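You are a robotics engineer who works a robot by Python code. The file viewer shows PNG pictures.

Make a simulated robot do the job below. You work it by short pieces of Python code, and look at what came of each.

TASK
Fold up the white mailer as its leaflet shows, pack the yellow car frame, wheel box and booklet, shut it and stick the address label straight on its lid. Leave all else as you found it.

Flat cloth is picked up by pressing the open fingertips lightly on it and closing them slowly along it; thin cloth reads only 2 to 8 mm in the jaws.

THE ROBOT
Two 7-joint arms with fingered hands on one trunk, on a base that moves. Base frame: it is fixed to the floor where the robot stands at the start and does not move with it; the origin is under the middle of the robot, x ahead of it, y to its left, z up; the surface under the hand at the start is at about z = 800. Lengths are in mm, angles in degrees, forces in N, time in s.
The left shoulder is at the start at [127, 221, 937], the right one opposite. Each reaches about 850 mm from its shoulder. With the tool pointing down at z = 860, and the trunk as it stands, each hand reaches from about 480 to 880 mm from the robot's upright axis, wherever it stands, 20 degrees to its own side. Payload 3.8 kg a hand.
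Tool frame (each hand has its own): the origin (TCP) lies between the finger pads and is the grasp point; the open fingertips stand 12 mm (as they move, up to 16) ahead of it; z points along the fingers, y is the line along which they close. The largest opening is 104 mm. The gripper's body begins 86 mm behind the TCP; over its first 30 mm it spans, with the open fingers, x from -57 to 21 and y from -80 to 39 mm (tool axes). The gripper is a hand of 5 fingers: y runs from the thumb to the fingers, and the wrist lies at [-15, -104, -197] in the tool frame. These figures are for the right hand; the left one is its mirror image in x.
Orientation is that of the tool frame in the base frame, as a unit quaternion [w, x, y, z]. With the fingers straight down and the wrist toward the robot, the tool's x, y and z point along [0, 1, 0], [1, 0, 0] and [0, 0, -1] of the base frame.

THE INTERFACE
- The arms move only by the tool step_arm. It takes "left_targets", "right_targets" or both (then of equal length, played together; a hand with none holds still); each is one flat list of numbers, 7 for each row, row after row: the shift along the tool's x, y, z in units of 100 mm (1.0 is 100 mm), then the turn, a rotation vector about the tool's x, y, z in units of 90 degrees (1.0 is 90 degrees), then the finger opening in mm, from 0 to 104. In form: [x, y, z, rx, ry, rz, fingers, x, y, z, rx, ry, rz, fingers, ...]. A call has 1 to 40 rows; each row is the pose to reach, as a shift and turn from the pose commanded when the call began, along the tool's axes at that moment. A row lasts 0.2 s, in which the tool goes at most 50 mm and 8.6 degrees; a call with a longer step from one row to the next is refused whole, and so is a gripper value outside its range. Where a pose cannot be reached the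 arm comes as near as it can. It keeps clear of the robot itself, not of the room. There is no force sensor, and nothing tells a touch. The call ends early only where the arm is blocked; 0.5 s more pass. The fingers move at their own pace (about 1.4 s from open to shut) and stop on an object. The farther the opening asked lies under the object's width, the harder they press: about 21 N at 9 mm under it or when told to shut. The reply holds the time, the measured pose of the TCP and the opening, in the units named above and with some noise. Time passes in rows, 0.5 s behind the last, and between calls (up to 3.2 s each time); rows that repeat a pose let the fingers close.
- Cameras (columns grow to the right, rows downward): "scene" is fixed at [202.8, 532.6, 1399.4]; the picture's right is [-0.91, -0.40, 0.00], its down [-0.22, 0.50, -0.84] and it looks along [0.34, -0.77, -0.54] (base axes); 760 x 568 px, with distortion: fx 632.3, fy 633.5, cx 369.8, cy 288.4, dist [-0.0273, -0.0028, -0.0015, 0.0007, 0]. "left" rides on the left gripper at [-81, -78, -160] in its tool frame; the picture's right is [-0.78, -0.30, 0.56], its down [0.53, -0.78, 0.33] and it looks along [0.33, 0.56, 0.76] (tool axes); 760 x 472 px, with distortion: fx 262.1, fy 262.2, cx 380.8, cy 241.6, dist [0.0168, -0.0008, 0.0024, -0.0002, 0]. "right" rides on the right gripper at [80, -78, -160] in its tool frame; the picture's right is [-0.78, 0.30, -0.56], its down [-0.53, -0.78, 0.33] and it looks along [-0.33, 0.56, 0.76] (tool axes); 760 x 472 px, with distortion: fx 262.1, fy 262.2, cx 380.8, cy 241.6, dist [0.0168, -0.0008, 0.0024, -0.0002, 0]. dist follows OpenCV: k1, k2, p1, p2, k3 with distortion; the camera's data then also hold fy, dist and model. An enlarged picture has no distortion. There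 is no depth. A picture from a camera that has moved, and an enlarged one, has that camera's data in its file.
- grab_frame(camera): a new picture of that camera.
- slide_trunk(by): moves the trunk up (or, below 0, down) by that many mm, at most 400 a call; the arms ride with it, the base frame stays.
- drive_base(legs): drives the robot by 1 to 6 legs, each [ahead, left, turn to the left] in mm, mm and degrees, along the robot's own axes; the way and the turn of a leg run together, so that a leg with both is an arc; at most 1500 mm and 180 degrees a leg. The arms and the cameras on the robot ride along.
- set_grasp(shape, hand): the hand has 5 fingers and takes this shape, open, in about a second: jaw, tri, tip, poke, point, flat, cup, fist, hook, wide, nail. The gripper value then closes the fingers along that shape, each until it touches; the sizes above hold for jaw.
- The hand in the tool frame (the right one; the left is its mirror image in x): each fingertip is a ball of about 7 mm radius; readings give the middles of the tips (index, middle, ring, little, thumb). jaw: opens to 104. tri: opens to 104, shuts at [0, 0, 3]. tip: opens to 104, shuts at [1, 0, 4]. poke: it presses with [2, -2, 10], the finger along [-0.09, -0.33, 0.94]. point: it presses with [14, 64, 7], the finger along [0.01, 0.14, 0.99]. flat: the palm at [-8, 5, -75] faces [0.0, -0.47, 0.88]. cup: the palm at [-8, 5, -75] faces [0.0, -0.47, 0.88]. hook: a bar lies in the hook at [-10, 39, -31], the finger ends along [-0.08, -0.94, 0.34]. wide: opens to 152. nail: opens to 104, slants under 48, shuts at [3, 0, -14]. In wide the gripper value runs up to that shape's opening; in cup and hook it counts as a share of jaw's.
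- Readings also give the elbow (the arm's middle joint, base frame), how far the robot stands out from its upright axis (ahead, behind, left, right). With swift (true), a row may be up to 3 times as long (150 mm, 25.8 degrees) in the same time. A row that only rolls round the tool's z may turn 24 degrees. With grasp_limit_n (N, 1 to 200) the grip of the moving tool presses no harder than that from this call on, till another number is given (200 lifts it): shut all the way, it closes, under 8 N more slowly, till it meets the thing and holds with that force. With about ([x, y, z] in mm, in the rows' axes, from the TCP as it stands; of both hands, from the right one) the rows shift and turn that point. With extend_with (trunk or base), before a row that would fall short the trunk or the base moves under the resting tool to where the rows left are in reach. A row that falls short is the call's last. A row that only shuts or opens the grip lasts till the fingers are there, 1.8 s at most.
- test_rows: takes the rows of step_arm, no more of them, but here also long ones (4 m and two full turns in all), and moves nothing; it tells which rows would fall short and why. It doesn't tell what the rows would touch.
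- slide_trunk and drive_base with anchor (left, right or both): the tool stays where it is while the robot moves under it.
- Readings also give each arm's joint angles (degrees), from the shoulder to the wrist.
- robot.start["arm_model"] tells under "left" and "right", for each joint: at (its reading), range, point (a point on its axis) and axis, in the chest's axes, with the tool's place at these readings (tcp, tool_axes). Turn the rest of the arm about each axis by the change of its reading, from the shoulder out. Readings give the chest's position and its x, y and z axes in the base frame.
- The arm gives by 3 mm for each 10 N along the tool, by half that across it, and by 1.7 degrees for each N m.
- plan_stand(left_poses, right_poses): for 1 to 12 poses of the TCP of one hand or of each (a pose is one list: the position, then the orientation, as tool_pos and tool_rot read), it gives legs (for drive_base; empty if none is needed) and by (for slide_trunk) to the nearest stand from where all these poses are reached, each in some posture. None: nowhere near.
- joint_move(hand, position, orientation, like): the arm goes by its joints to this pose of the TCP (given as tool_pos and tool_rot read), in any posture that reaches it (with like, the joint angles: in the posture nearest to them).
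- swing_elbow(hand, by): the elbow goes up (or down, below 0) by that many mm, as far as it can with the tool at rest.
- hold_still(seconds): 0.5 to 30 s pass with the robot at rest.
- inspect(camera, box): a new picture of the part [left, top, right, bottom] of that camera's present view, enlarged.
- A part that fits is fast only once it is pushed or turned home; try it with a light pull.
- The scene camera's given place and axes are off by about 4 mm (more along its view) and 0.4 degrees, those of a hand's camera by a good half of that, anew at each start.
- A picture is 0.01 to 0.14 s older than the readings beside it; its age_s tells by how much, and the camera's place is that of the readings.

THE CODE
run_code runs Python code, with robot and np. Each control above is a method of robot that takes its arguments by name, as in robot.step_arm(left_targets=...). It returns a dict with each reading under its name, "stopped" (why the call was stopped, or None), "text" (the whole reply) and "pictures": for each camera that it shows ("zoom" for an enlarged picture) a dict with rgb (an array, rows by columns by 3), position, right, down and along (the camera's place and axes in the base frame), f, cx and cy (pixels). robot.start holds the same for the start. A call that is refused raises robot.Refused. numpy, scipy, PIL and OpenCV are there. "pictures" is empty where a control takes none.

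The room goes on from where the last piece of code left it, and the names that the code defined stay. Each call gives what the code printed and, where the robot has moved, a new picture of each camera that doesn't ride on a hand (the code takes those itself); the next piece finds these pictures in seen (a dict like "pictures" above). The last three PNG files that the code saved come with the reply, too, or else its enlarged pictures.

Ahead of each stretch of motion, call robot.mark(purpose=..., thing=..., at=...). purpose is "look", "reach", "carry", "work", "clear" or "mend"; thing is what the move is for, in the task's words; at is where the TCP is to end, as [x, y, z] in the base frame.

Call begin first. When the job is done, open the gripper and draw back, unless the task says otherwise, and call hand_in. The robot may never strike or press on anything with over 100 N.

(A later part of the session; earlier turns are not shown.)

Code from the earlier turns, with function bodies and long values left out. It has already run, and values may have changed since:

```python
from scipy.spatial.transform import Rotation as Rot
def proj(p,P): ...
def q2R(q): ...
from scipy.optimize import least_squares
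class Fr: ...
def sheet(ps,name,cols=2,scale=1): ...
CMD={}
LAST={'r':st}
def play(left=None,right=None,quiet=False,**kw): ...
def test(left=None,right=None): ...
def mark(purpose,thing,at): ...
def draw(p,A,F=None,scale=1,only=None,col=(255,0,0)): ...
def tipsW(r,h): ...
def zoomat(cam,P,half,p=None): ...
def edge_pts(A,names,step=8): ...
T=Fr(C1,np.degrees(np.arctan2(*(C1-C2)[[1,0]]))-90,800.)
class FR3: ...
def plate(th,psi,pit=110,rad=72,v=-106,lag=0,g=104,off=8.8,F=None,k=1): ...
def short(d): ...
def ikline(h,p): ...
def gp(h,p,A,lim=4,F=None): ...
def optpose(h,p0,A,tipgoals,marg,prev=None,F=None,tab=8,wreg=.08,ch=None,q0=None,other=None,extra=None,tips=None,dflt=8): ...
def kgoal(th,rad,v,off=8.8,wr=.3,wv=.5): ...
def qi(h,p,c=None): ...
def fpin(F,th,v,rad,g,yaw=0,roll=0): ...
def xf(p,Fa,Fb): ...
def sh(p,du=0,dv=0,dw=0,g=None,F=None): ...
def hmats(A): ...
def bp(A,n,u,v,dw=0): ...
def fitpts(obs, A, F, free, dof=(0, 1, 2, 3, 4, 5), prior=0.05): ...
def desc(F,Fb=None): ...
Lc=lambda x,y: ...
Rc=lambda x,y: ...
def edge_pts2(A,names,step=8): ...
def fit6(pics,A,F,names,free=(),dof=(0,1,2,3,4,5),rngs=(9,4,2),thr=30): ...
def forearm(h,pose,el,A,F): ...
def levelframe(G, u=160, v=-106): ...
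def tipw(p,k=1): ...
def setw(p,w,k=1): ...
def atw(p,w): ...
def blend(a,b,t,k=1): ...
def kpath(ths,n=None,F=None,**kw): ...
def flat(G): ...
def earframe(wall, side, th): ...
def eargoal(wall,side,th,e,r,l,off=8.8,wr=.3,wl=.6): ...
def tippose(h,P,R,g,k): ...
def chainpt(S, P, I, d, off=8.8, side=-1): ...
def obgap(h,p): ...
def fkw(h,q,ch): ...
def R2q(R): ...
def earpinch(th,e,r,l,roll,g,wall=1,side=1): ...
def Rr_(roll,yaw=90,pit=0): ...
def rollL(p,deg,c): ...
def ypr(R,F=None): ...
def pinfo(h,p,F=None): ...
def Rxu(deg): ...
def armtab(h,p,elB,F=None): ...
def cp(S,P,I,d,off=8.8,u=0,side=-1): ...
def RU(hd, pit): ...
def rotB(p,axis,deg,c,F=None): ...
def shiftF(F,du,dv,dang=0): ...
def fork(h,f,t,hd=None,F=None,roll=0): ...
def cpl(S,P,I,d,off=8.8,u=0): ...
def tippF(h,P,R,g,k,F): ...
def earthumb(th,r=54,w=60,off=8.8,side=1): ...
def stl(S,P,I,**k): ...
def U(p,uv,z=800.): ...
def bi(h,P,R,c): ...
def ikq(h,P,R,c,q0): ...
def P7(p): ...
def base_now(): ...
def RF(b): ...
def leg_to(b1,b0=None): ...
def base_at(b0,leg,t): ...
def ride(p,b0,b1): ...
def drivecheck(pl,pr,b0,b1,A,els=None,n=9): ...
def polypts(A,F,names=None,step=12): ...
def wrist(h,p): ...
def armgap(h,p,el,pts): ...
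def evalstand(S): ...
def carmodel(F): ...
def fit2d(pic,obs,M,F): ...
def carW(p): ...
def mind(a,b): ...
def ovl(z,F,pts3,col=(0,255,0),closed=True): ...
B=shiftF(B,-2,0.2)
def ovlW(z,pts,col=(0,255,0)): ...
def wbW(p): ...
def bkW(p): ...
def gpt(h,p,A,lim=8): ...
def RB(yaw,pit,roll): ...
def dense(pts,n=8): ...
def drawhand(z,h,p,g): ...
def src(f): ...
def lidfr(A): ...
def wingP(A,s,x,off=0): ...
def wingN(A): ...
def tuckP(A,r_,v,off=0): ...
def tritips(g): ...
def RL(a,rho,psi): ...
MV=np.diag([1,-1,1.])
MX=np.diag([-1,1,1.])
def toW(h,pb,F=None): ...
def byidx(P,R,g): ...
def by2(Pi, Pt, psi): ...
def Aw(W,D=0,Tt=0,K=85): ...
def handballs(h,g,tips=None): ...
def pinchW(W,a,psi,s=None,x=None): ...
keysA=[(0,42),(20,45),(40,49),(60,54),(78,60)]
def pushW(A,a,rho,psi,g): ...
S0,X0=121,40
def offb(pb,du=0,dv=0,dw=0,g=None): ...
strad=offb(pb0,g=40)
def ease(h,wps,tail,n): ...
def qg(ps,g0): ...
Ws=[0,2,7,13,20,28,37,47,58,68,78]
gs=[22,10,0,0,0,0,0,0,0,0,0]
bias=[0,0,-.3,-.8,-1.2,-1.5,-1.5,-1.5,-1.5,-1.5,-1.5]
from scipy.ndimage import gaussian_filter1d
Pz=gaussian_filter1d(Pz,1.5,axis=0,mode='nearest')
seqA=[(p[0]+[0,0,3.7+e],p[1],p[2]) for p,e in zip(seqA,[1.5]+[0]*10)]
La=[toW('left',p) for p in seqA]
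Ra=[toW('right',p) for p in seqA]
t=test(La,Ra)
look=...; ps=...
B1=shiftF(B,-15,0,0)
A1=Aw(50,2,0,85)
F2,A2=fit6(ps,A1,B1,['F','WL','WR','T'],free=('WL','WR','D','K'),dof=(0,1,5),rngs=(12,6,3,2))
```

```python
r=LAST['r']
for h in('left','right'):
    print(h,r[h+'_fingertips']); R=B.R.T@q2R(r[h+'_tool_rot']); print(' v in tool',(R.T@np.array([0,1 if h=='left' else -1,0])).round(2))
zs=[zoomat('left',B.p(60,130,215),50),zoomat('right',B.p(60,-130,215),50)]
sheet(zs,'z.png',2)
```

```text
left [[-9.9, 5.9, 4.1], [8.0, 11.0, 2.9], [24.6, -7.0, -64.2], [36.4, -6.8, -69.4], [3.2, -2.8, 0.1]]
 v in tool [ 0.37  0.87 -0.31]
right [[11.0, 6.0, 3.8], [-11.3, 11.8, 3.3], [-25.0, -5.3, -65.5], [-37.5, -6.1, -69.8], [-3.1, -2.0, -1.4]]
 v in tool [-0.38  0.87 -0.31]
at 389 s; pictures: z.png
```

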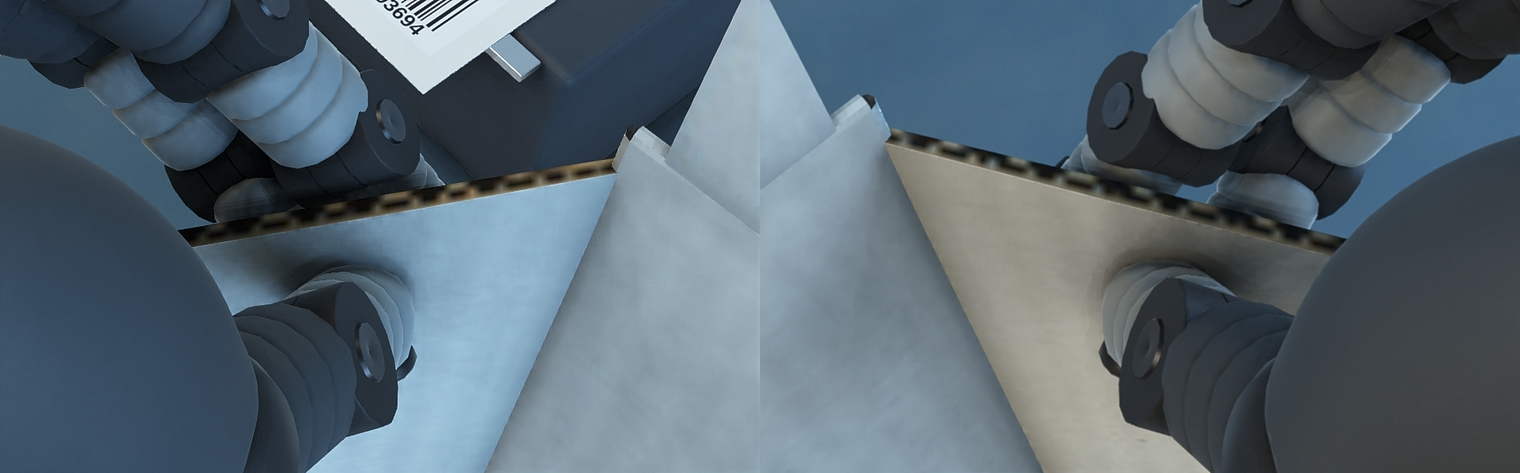

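```python
R60=RL(60,0,50)
seq=[(np.array([55,134,213.]),R60,10),(np.array([57,146,211.5]),R60,24),(np.array([58,156,210.]),R60,36)]
Bn=shiftF(B,-18.7,1,0)
for pb,W in zip(seq,(38,25,22)): print(gp('left',toW('left',pb),Aw(W,2),8,F=Bn))
mark('mend','white mailer: grip the lid wings farther out',toW('right',seq[-1])[0])
r=play([toW('left',p) for p in seq],[toW('right',p) for p in seq])
ps=look(Aw(22,2),Bn,c=(85,120,190))
F2,A2=fit6(ps,Aw(22,2),Bn,['F','WL','WR','T'],free=('WL','WR','D'),dof=(0,1,5),rngs=(9,5,3,2))
sheet([dict(p,rgb=draw(p,A2,F2,only=['D','T','WL','WR','F','K'])) for p in ps],'z.png',2)
print(B.inv(F2.O))
```

```text
{'f2-WL': 5, 'f1-WL': -3, 'f0-WL': 2, 'th-WL': 5}
{'f1-WL': 2}
{}
left uvw [ 57.1 156.7 209.7] err [-0.9  0.7 -0.3] ang 0.2 open 22.3 q [84, 32, -45, 101, 24, -101, 109] elb [-290.  348.  171.]
right uvw [  56.5 -156.7  208.8] err [-1.5 -0.7 -1.2] ang 0.3 open 22.4 q [82, 27, -43, 100, 19, -103, 107] elb [-281. -343.  162.]
left [[90.8, 165.5, 212.4], [82.9, 175.4, 202.6], [67.7, 142.6, 207.6]] 22.3
right [[92.3, -166.1, 212.2], [80.2, -177.0, 200.7], [67.4, -145.5, 207.1]] 22.4
fit6 n [65, 9, 14] med 0.21 [-7.4 -0.2  0.6 -3.8 -2.3 -2.1] {'WL': 18.2, 'WR': 19.7, 'D': -0.1}
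[-26.0564205    0.79310545   0.        ]
at 391 s; pictures: scene, z.png
```

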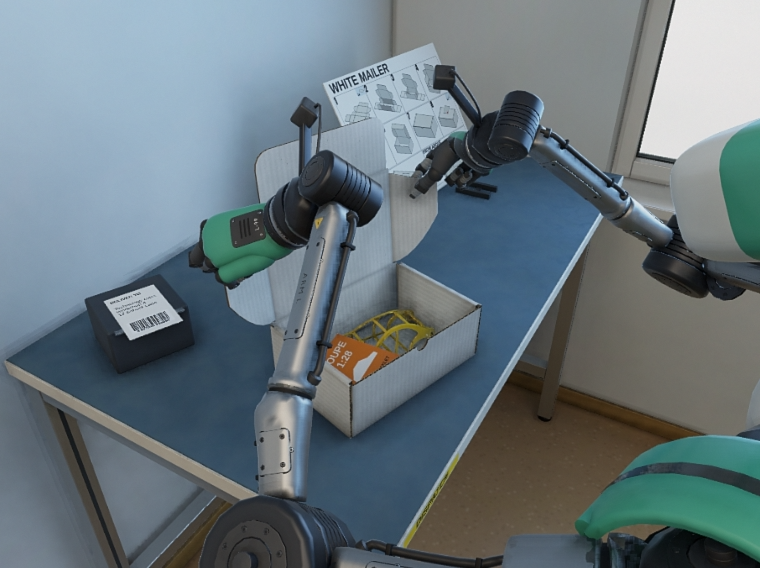

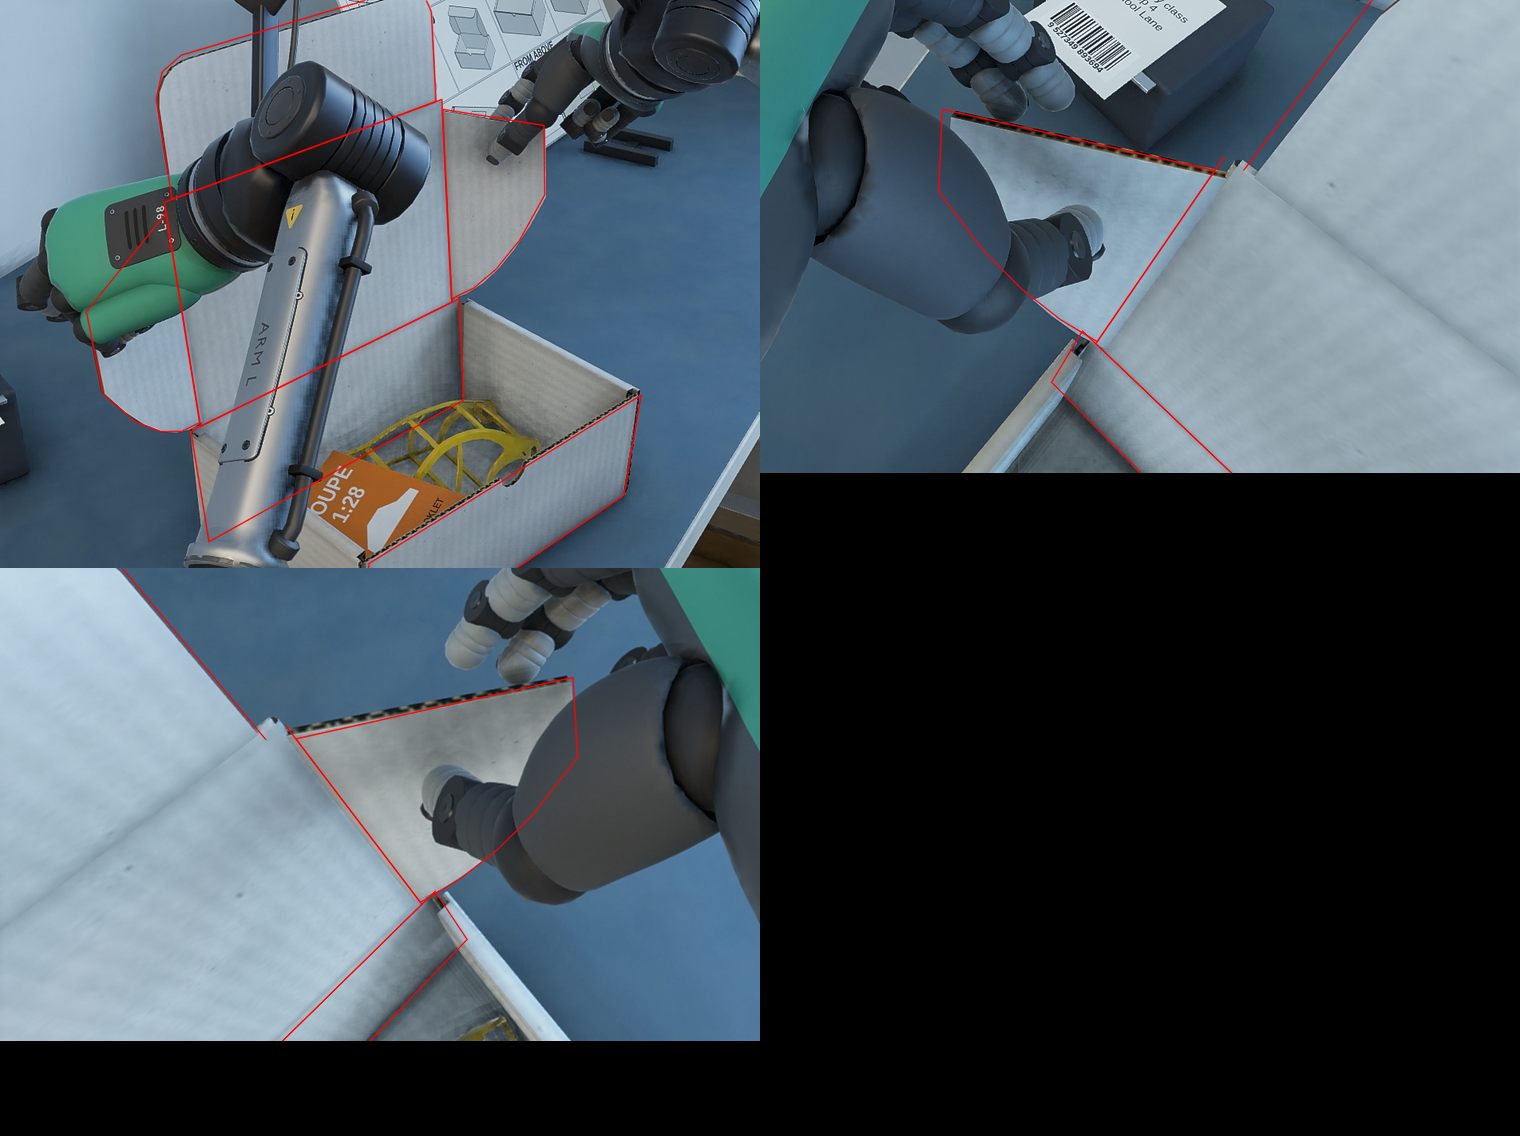

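```python
g_=robot.grab_frame(camera='scene'); print(g_['text'][:1500]); print(LAST['r']['time'])
```

```text
taken
390.5
at 391 s; pictures: none, as the robot has not moved
```

```python
t=robot.test_rows(left_targets=[0,0,0,0,0,0,36],right_targets=[0,0,0,0,0,0,36]); print(t['text'])
print(LAST['r']['text'])
print(tipsW(LAST['r'],'left').round(),tipsW(LAST['r'],'right').round())
```

```text
every row is in reach
left fingertips at the last pose, as now bent (base frame): [[641.0, -9.0, 1012.0], [638.0, 6.0, 1002.0], [579.0, 29.0, 1041.0], [570.0, 39.0, 1037.0], [599.0, -31.0, 1008.0]]
right fingertips at the last pose, as now bent (base frame): [[503.0, -322.0, 1013.0], [489.0, -328.0, 1002.0], [432.0, -300.0, 1040.0], [419.0, -301.0, 1037.0], [489.0, -275.0, 1008.0]]
time: 390.5
left_tool_pos: [617.3, -14.7, 1009.7]
left_tool_rot: [0.306, 0.425, 0.838, -0.154]
left_opening: 22.3
left_shape: tri
left_fingertips: [[-7.9, 16.0, 3.2], [7.4, 20.6, 3.1], [24.9, -5.1, -65.1], [37.4, -5.8, -69.9], [1.7, -15.4, 1.3]]
left_joint angles: [83.5, 31.9, -44.7, 100.6, 23.5, -100.9, 108.6]
left_elbow: [377.7, 300.4, 971.2]
right_tool_pos: [489.9, -301.0, 1008.8]
right_tool_rot: [-0.018, 0.938, 0.053, 0.342]
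right_opening: 22.4
right_shape: tri
right_fingertips: [[10.2, 15.9, 4.2], [-9.4, 19.2, 2.8], [-24.8, -3.5, -63.5], [-37.5, -6.1, -69.8], [-1.5, -14.4, 0.9]]
right_joint angles: [81.8, 27.3, -42.8, 100.0, 19.1, -103.2, 107.4]
right_elbow: [105.6, -334.5, 962.5]
left joints allow a turn about the tool's z of: [90.0, -70.0]
right joints allow a turn about the tool's z of: [70.0, -100.0]
trunk travel left (down, up): [-138.0, 319.0]
robot x, y, heading: [-75.3, 106.9, -23.5]
stands out: [708.0, 392.0, 436.0, 414.0]
chest position: [-29.5, 88.2, 1057.0]
chest axes: [[0.8836, -0.3875, -0.2628], [0.4016, 0.9158, 0.0001], [0.2406, -0.1056, 0.9649]]
[[ 635.  -12. 1012.]
 [ 632.    0. 1003.]
 [ 577.   31. 1043.]
 [ 569.   41. 1039.]
 [ 605.  -23. 1008.]] [[ 502. -316. 1012.]
 [ 487. -321. 1001.]
 [ 430. -304. 1041.]
 [ 416. -303. 1038.]
 [ 488. -287. 1007.]]
at 391 s; pictures: scene
```

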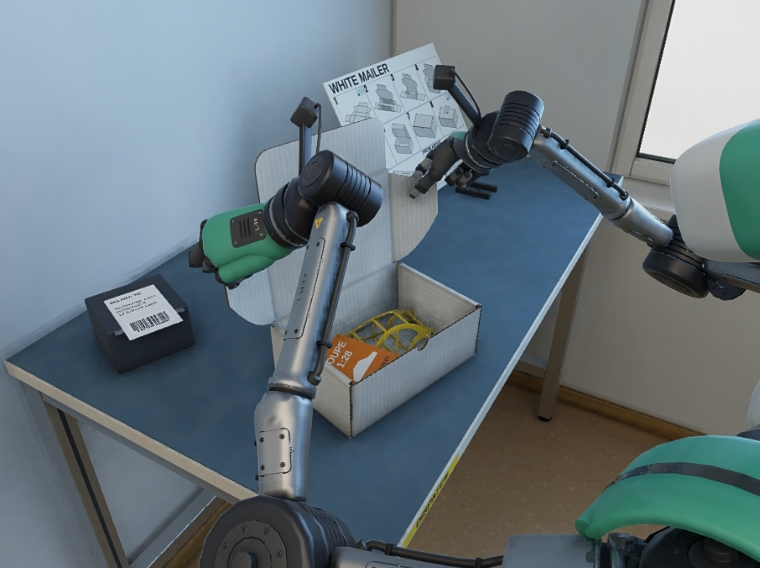

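```python
B_old=B
B=shiftF(B_old,-26,0,0)
S0,X0=119.5,45
base=lambda W: wingP(Aw(W),S0,X0)
p0=B.inv(CMD['left'][0]); print(p0,base(19))
d0=p0-base(19)
close=[(p0,R60,0)]
Ws=[26,34,42,50,58,66,73,80]
seq=[]
for W in Ws:
    lat=np.interp(W,[19,42,80],[0,3.5,4.5]); dz=np.interp(W,[19,34],[0,-1.5])
    seq.append((base(W)+[0,-lat,d0[2]+dz],RL(np.interp(W,[19,80],[60,63]),0,50),0))
for pb,W in zip(seq,Ws): print(W,pb[0].round(1))
mark('work','white mailer: fold the lid wings in',toW('right',seq[-1])[0])
r=play([toW('left',p) for p in close],[toW('right',p) for p in close])
for h in('left','right'): print(h,B.inv(tipsW(r,h))[[0,1,4]].round(1).tolist(),r[h+'_opening'])
r=play([toW('left',p) for p in seq],[toW('right',p) for p in seq])
ps=look(Aw(80),B,c=(55,110,190))
```

```text
[ 84. 156. 210.] [ 82.82050401 155.9983359  209.83594904]
26 [ 77.8 152.8 209.7]
34 [ 72.3 148.5 209.4]
42 [ 67.4 143.4 209.8]
50 [ 63.1 138.7 210.2]
58 [ 59.4 133.4 210.5]
66 [ 56.5 127.6 210.8]
73 [ 54.5 122.3 211. ]
80 [ 53.3 116.8 211.1]
left uvw [ 83.1 156.8 211.3] err [-0.9  0.8  1.3] ang 0.4 open 6.0 q [84, 32, -45, 101, 24, -101, 108] elb [-263.  345.  170.]
right uvw [  83.2 -153.5  208.7] err [-0.8  2.5 -1.3] ang 0.6 open 4.2 q [82, 27, -43, 100, 19, -103, 107] elb [-255. -345.  160.]
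left [[90.5, 155.3, 216.1], [83.1, 168.0, 202.6], [79.0, 148.7, 210.2]] 6.0
right [[89.8, -149.6, 211.5], [82.6, -163.4, 198.9], [77.9, -145.3, 205.9]] 4.2
left uvw [ 52.5 120.2 213.4] err [-0.8  3.4  2.3] ang 0.6 open 2.4 q [85, 28, -48, 105, 21, -110, 115] elb [-253.  328.  170.]
right uvw [  52.5 -119.3  209.7] err [-0.8 -2.5 -1.4] ang 0.8 open 1.4 q [82, 22, -46, 104, 14, -112, 114] elb [-245. -324.  159.]
left [[62.1, 123.2, 214.2], [49.1, 128.0, 206.8], [51.2, 113.2, 212.8]] 2.4
right [[62.0, -121.4, 212.7], [47.1, -122.8, 203.4], [53.1, -109.4, 210.8]] 1.4
at 396 s; pictures: scene, z.png
```

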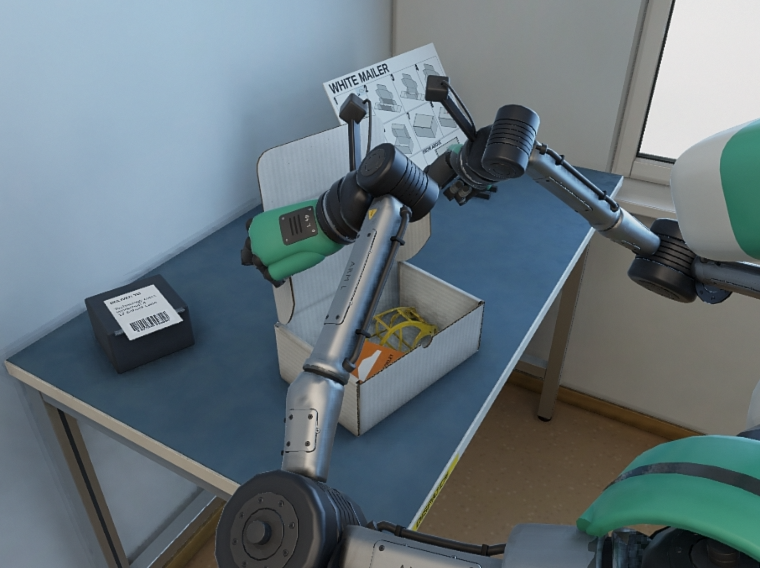

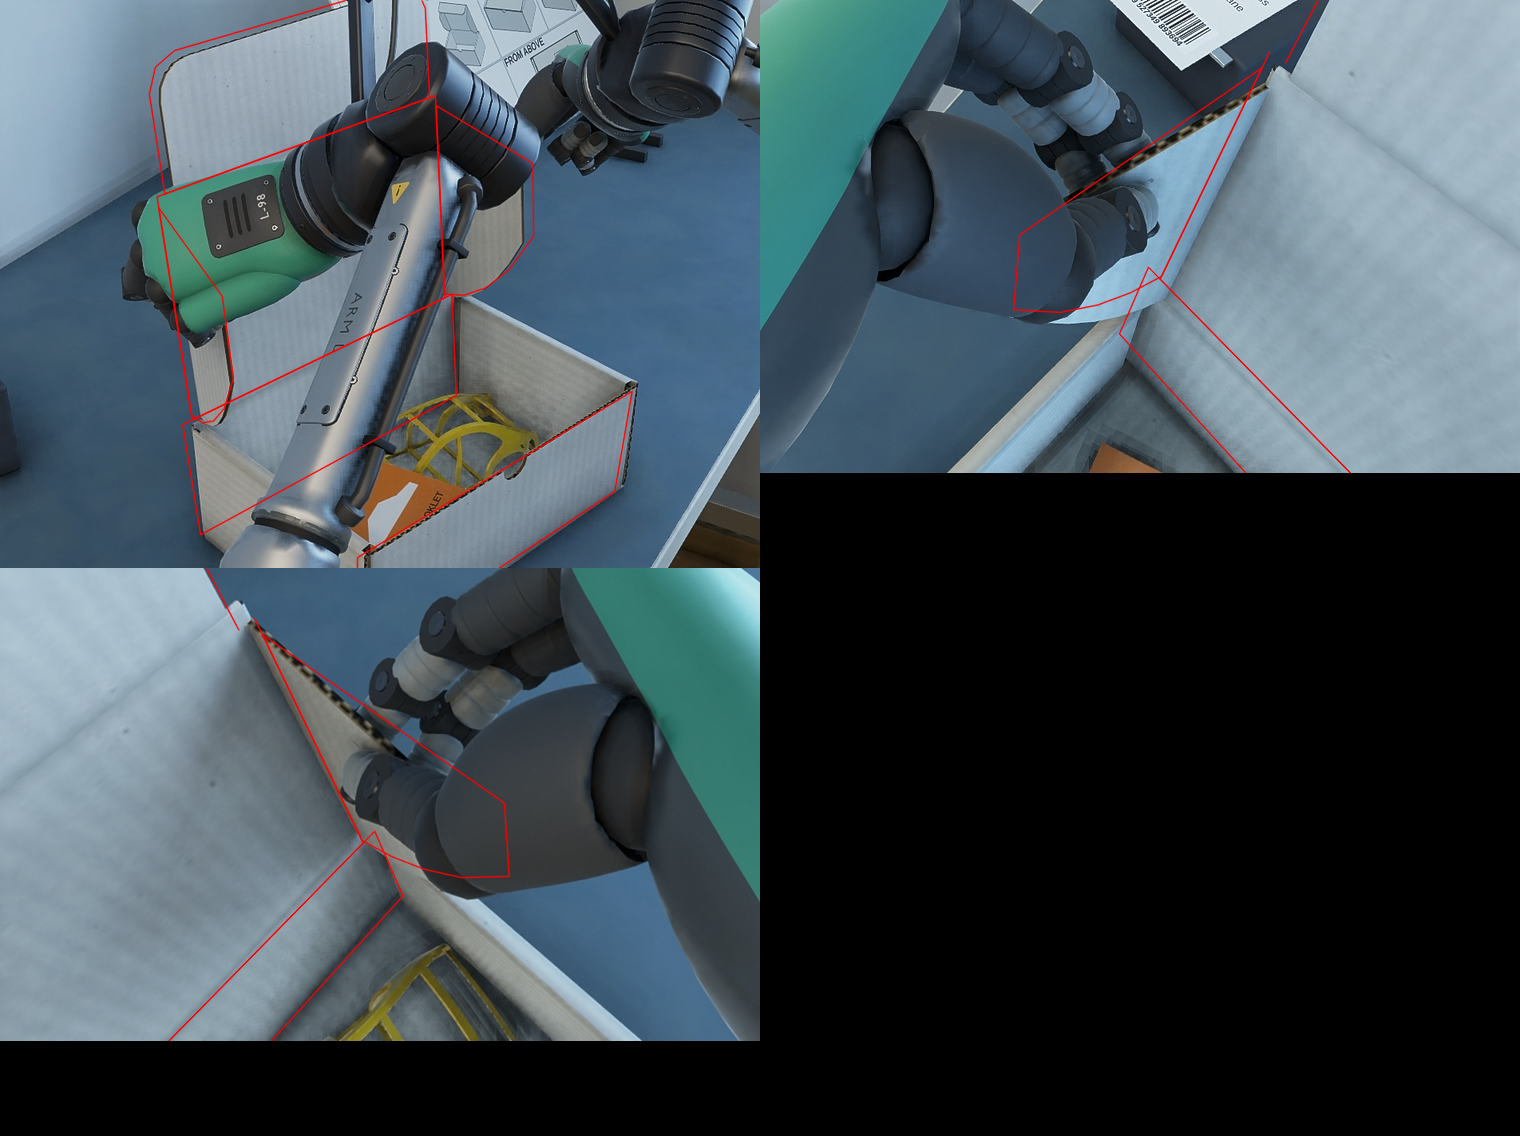

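```python
def FRof(F2):
    a=np.degrees(np.arctan2(F2.R[1,0],F2.R[0,0])); return Fr(F2.O[:2],a,800.)
def pickfit(pts,A,F,free,dof=(0,1,5),reg=0.05):
    # pts: (picture, pixel, function(A)->point in the box frame)
    def st_(x):
        d=np.zeros(6);d[list(dof)]=x[:len(dof)]
        return FR3(F.O+F.R@d[:3],F.R@Rot.from_rotvec(np.radians(d[3:])).as_matrix()),{**A,**{k:A.get(k,0)+a for k,a in zip(free,x[len(dof):])}}
    def f(x):
        F2,A2=st_(x);o=[]
        for p,uv,fn in pts:
            P=F2.p(fn(A2));o+=list((np.ravel(proj(p,P))-uv)*np.linalg.norm(P-p['position'])/p['f'])
        return np.r_[o,x*reg]
    s=least_squares(f,np.zeros(len(dof)+len(free)));F2,A2=st_(s.x);print(s.x.round(1),{k:round(A2[k],1) for k in free},np.abs(s.fun[:2*len(pts)]).round(1));return F2,A2
A1={**Aw(80,1),'WR':88}
F2,A2=fit6(ps,A1,shiftF(B,-4,-2,1),['F','WL','WR','T'],free=('WL','WR','D'),dof=(0,1,5),rngs=(6,4,2),thr=22)
print(B.inv(F2.O),np.degrees(np.arctan2(F2.R[1,0],F2.R[0,0]))-B.ang)
sheet([dict(p,rgb=draw(p,A2,F2,only=['D','T','WL','WR','F','K'])) for p in ps],'z.png',2)
```

```text
fit6 n [69, 9, 6] med 0.30 [0.7 0.3 0.2 0.1 3.8 0.3] {'WL': 80.1, 'WR': 91.8, 'D': 1.3}
[-3.28809741 -1.69209945  0.        ] 1.1746947384246234
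at 396 s; pictures: z.png
```

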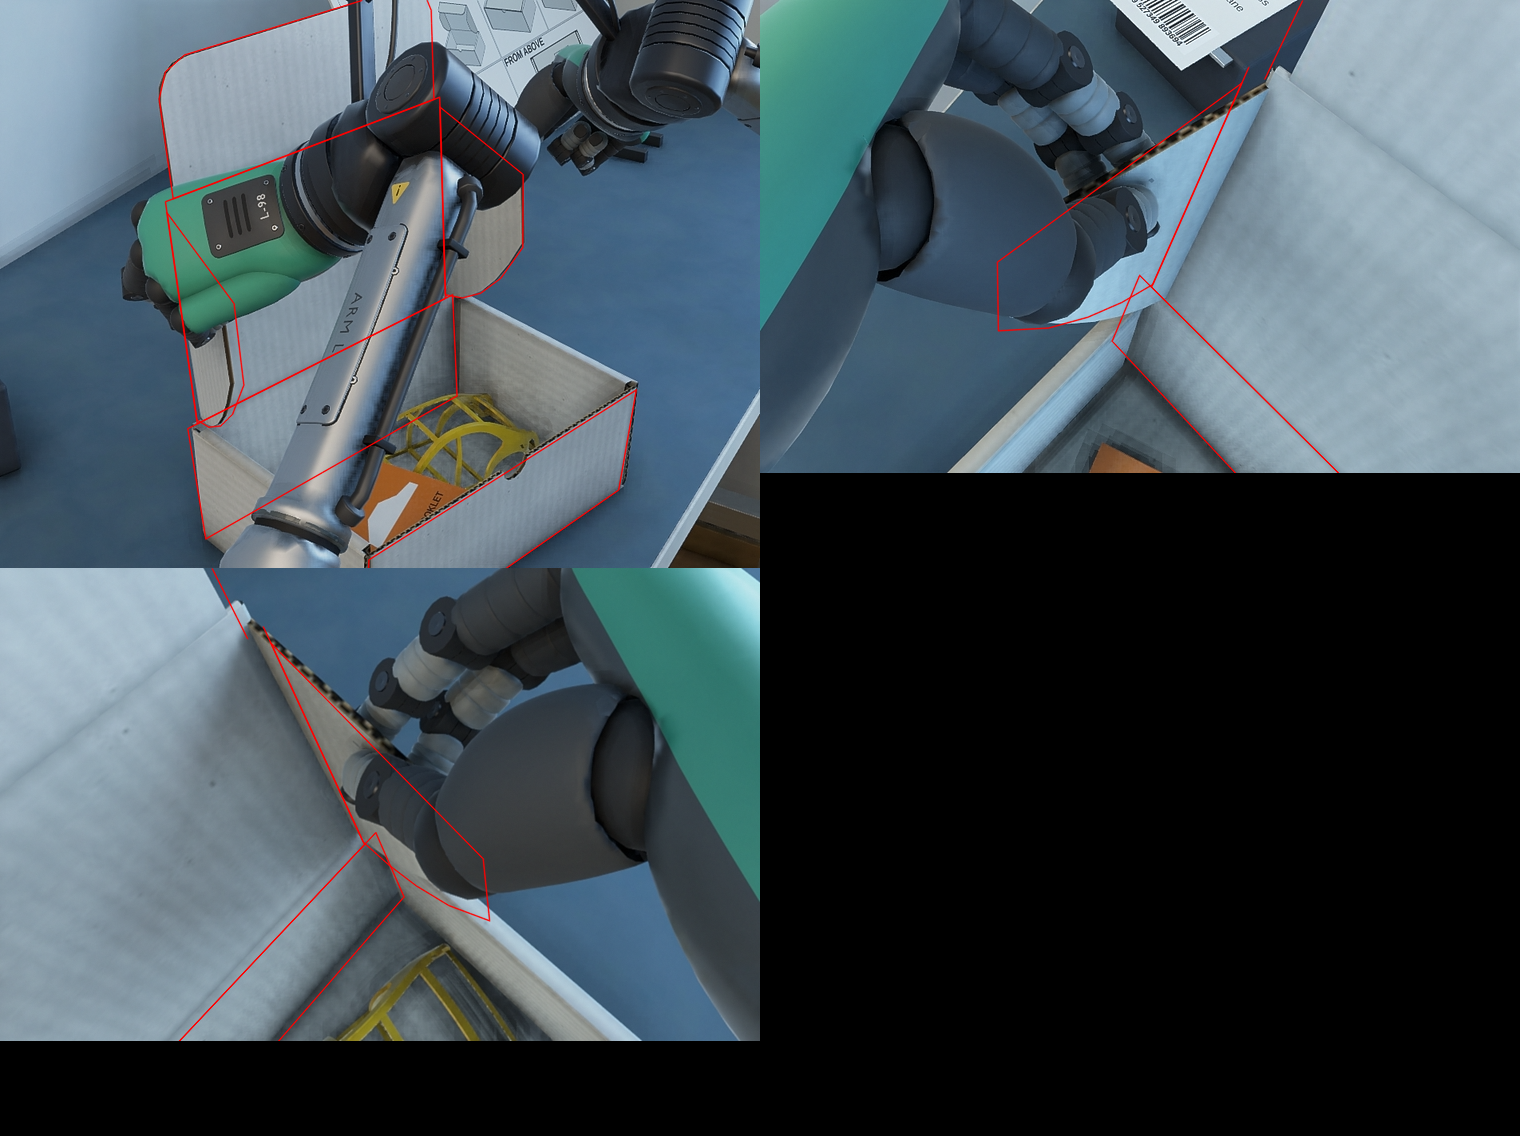

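```python
def ray(p,uv): 
    d=np.array(p['along'])+(uv[0]-p['cx'])/p['f']*np.array(p['right'])+(uv[1]-p['cy'])/p['f']*np.array(p['down']); return d/np.linalg.norm(d)
def wangle(p,a,b,A,side,F=None):
    F=F or B; nrm=F.R.T@np.cross(ray(p,a),ray(p,b)); nrm/=np.linalg.norm(nrm)
    Wv=np.arange(0,130,.25); e=[]
    for W in Wv:
        A_={**A,'WL':W}; d=wingP(A_,121.4,78.3)-wingP(A_,148.6,0); d[1]*=side; e.append(abs(d@nrm))
    return Wv[int(np.argmin(e))]
print(wangle(ps[1],(508,87),(325,196),Aw(80,1),1),wangle(ps[2],(249,54),(400,189),Aw(80,1),-1))
zs=[zoomat('left',B.p(65,112,215),45),zoomat('right',B.p(65,-112,215),45),zoomat('left',B.p(60,112,105),60),zoomat('right',B.p(60,-112,105),60)]
sheet(zs,'z.png',2)
```

```text
75.25 87.0
at 396 s; pictures: z.png
```

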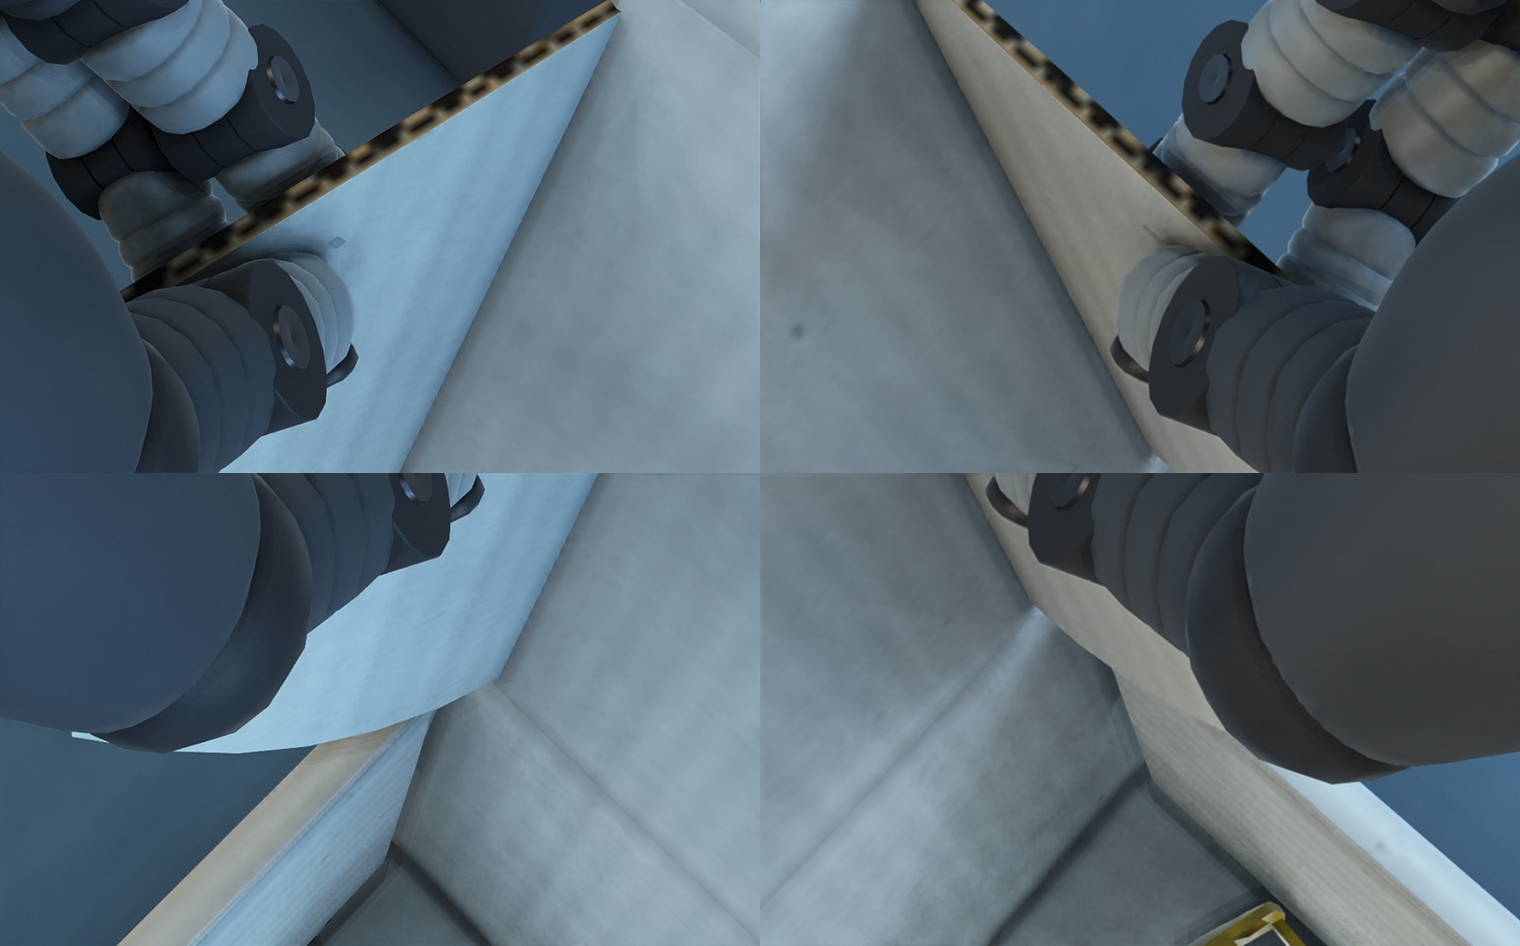

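```python
B_prev=B
B=shiftF(B_prev,-3.3,-3.0,1.2)
def toB(h,p,F=None):
    F=F or B;P,R=F.inv(p[0]),F.R.T@p[1]
    if h=='right': P,R=MV@P,MV@R@MX
    return (P,R,p[2])
def tipsB(h,r=None):
    r=r or LAST['r'];X=B.inv(tipsW(r,h))[[0,1,4]]
    return X*[1,-1,1] if h=='right' else X
out={}
for h,dv in(('left',13.5),('right',6.5)):
    c=toB(h,CMD[h]);print(h,c[0].round(1),tipsB(h).round(1).tolist(),LAST['r'][h+'_fingertips'][:2])
    out[h]=[toW(h,(c[0]+[0,-dv*t,0],c[1],g)) for t,g in((.35,0),(.7,10),(1,10),(1,10),(1,10))]
t=test(out['left'],out['right'])
if t.startswith('every'):
    r=play(out['left'],out['right'])
    ps=look(Aw(88,1.3),B,c=(55,110,190))
    for h in('left','right'): print(h,tipsB(h).round(1).tolist(),LAST['r'][h+'_fingertips'][:2])
```

```text
left [ 59.1 118.6 211.1] [[68.0, 124.8, 214.2], [55.1, 129.9, 206.8], [56.9, 115.1, 212.8]] [[-6.1, 7.0, 4.1], [9.3, 5.5, 0.9]]
right [ 54.2 114.9 211.1] [[62.8, 119.7, 212.7], [47.8, 120.8, 203.4], [54.1, 107.6, 210.8]] [[7.7, 6.1, 2.6], [-9.0, 0.7, 0.7]]
every row is in reach
left fingertips at the last pose, as now bent (base frame): [[580.0, -53.0, 1013.0], [569.0, -43.0, 1005.0], [526.0, -6.0, 1045.0], [518.0, 3.0, 1041.0], [565.0, -56.0, 1010.0]]
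right fingertips at the last pose, as now bent (base frame): [[491.0, -250.0, 1014.0], [475.0, -247.0, 1003.0], [419.0, -245.0, 1045.0], [407.0, -245.0, 1041.0], [486.0, -236.0, 1013.0]]
left uvw [ 57.7 108.8 212.3] err [-1.3  3.8  1.2] ang 0.4 open 10.2 q [85, 26, -49, 104, 20, -110, 116] elb [-238.  326.  173.]
right uvw [  54.2 -108.4  211.2] err [0.  0.  0.1] ang 0.1 open 10.2 q [83, 21, -46, 103, 15, -112, 113] elb [-244. -311.  162.]
left [[72.3, 115.2, 213.6], [56.7, 118.6, 206.1], [55.0, 98.4, 211.4]] 10.2
right [[70.1, -114.0, 215.4], [51.2, -116.7, 203.0], [53.6, -95.1, 213.4]] 10.2
left [[72.3, 115.2, 213.6], [56.7, 118.6, 206.1], [55.0, 98.4, 211.4]] [[-8.4, 12.4, 5.4], [8.2, 8.1, 1.2]]
right [[70.1, 114.0, 215.4], [51.2, 116.7, 203.0], [53.6, 95.1, 213.4]] [[11.8, 12.0, 4.4], [-10.1, 6.1, 2.2]]
at 397 s; pictures: scene, z.png
```

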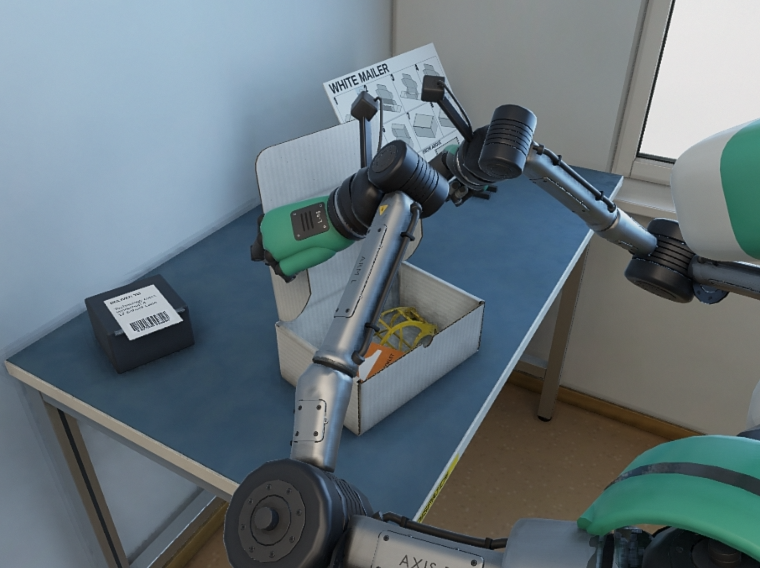

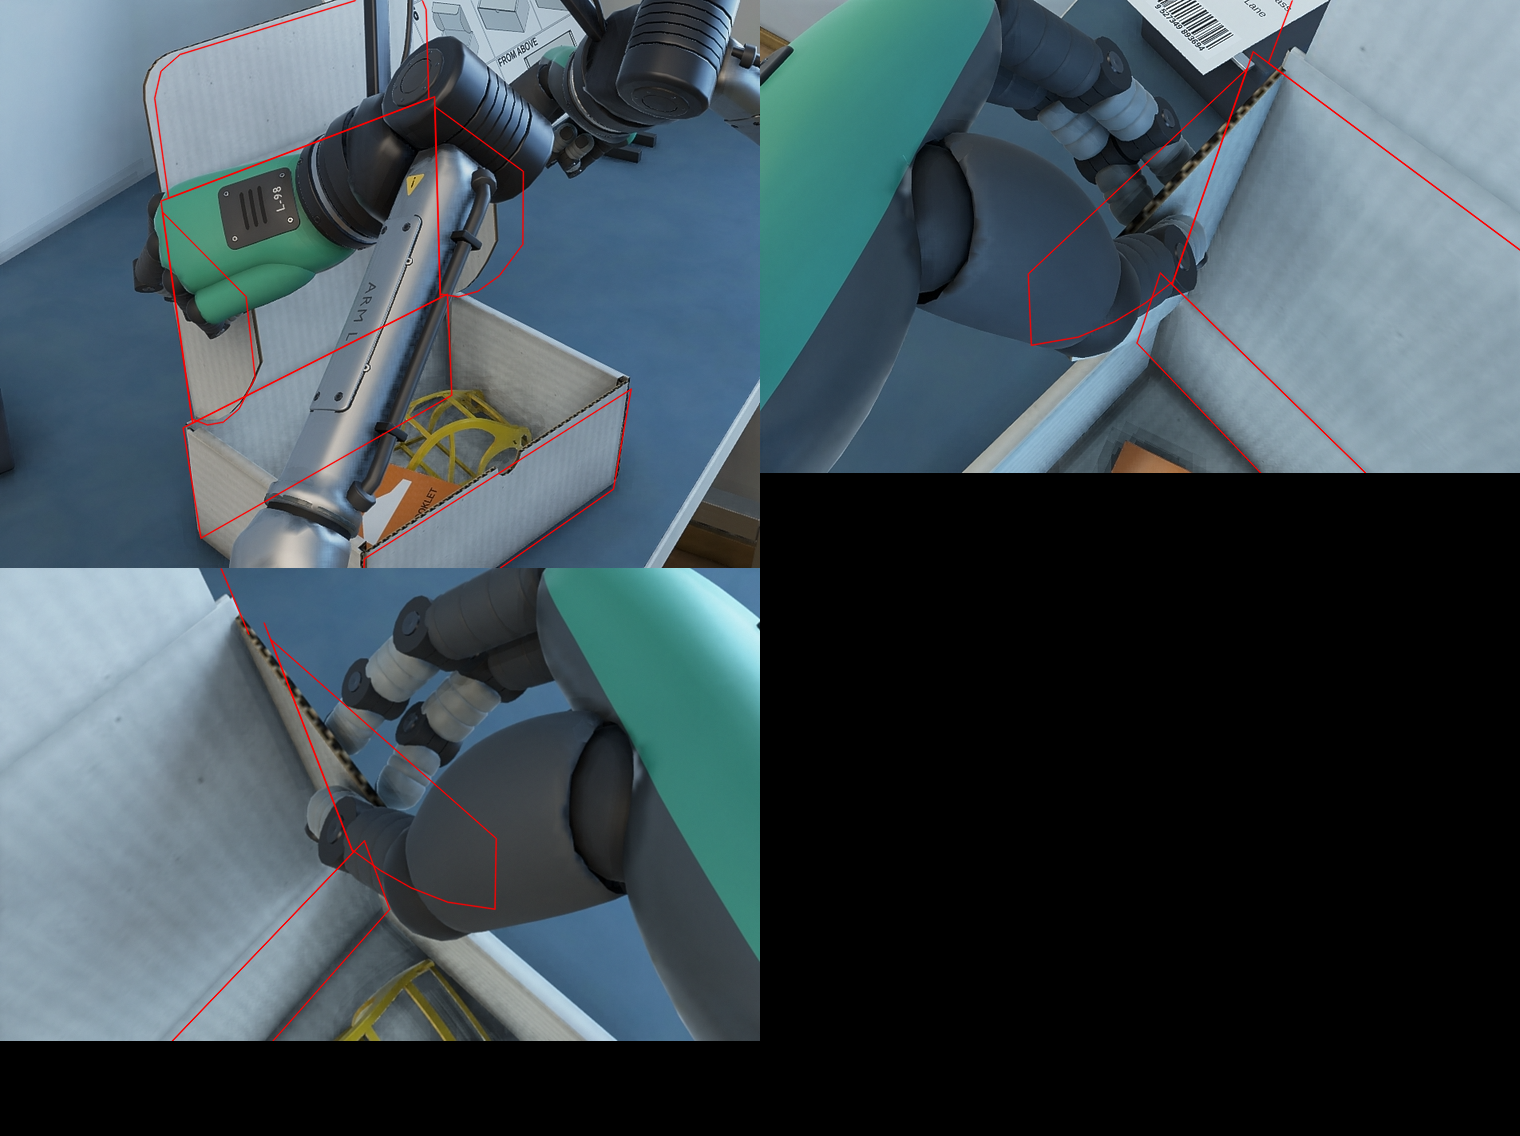

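```python
print(wangle(ps[1],(522,70),(375,228),Aw(80,-1),1),wangle(ps[2],(237,52),(372,236),Aw(80,-1),-1))
A1={**Aw(100,0),'WR':104}
F2,A2=fit6(ps[:1],A1,B,['F','WL','WR','T'],free=('WL','WR','D'),dof=(0,1,2,4,5),rngs=(8,4,2),thr=22)
zs=[zoomat('scene',B.p(-40,60,40),130)]
sheet([dict(p,rgb=draw(p,A2,F2,only=['D','T','WL','WR','F','K'])) for p in list(ps)+zs],'z.png',2)
t=robot.test_rows(left_targets=[0,0,0,0,0,0,10],right_targets=[0,0,0,0,0,0,10]); print(t['text'])
import re,json
def tipsnow():
    t=robot.test_rows(left_targets=[0,0,0,0,0,0,CMD['left'][2]],right_targets=[0,0,0,0,0,0,CMD['right'][2]])['text']
    return {h:B.inv(np.array(json.loads(re.search(h+r' fingertips[^\[]*(\[\[.*?\]\])',t).group(1)))) for h in('left','right')}
print({h:v[[0,1,4]].round().tolist() for h,v in tipsnow().items()})
```

```text
92.0 100.75
fit6 n [76] med 0.14 [ 9.3 -6.4 -5.8 -0.7  0.9 -9.  -5.  -2.7] {'WL': 91.0, 'WR': 99.0, 'D': -2.7}
every row is in reach
left fingertips at the last pose, as now bent (base frame): [[584.0, -50.0, 1012.0], [572.0, -41.0, 1005.0], [526.0, -6.0, 1045.0], [518.0, 3.0, 1041.0], [562.0, -58.0, 1010.0]]
right fingertips at the last pose, as now bent (base frame): [[493.0, -257.0, 1015.0], [475.0, -252.0, 1003.0], [419.0, -245.0, 1045.0], [407.0, -245.0, 1041.0], [486.0, -233.0, 1013.0]]
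{'left': [[73.0, 112.0, 212.0], [58.0, 116.0, 205.0], [55.0, 97.0, 210.0]], 'right': [[68.0, -114.0, 215.0], [50.0, -116.0, 203.0], [53.0, -94.0, 213.0]]}
at 397 s; pictures: scene, z.png
```

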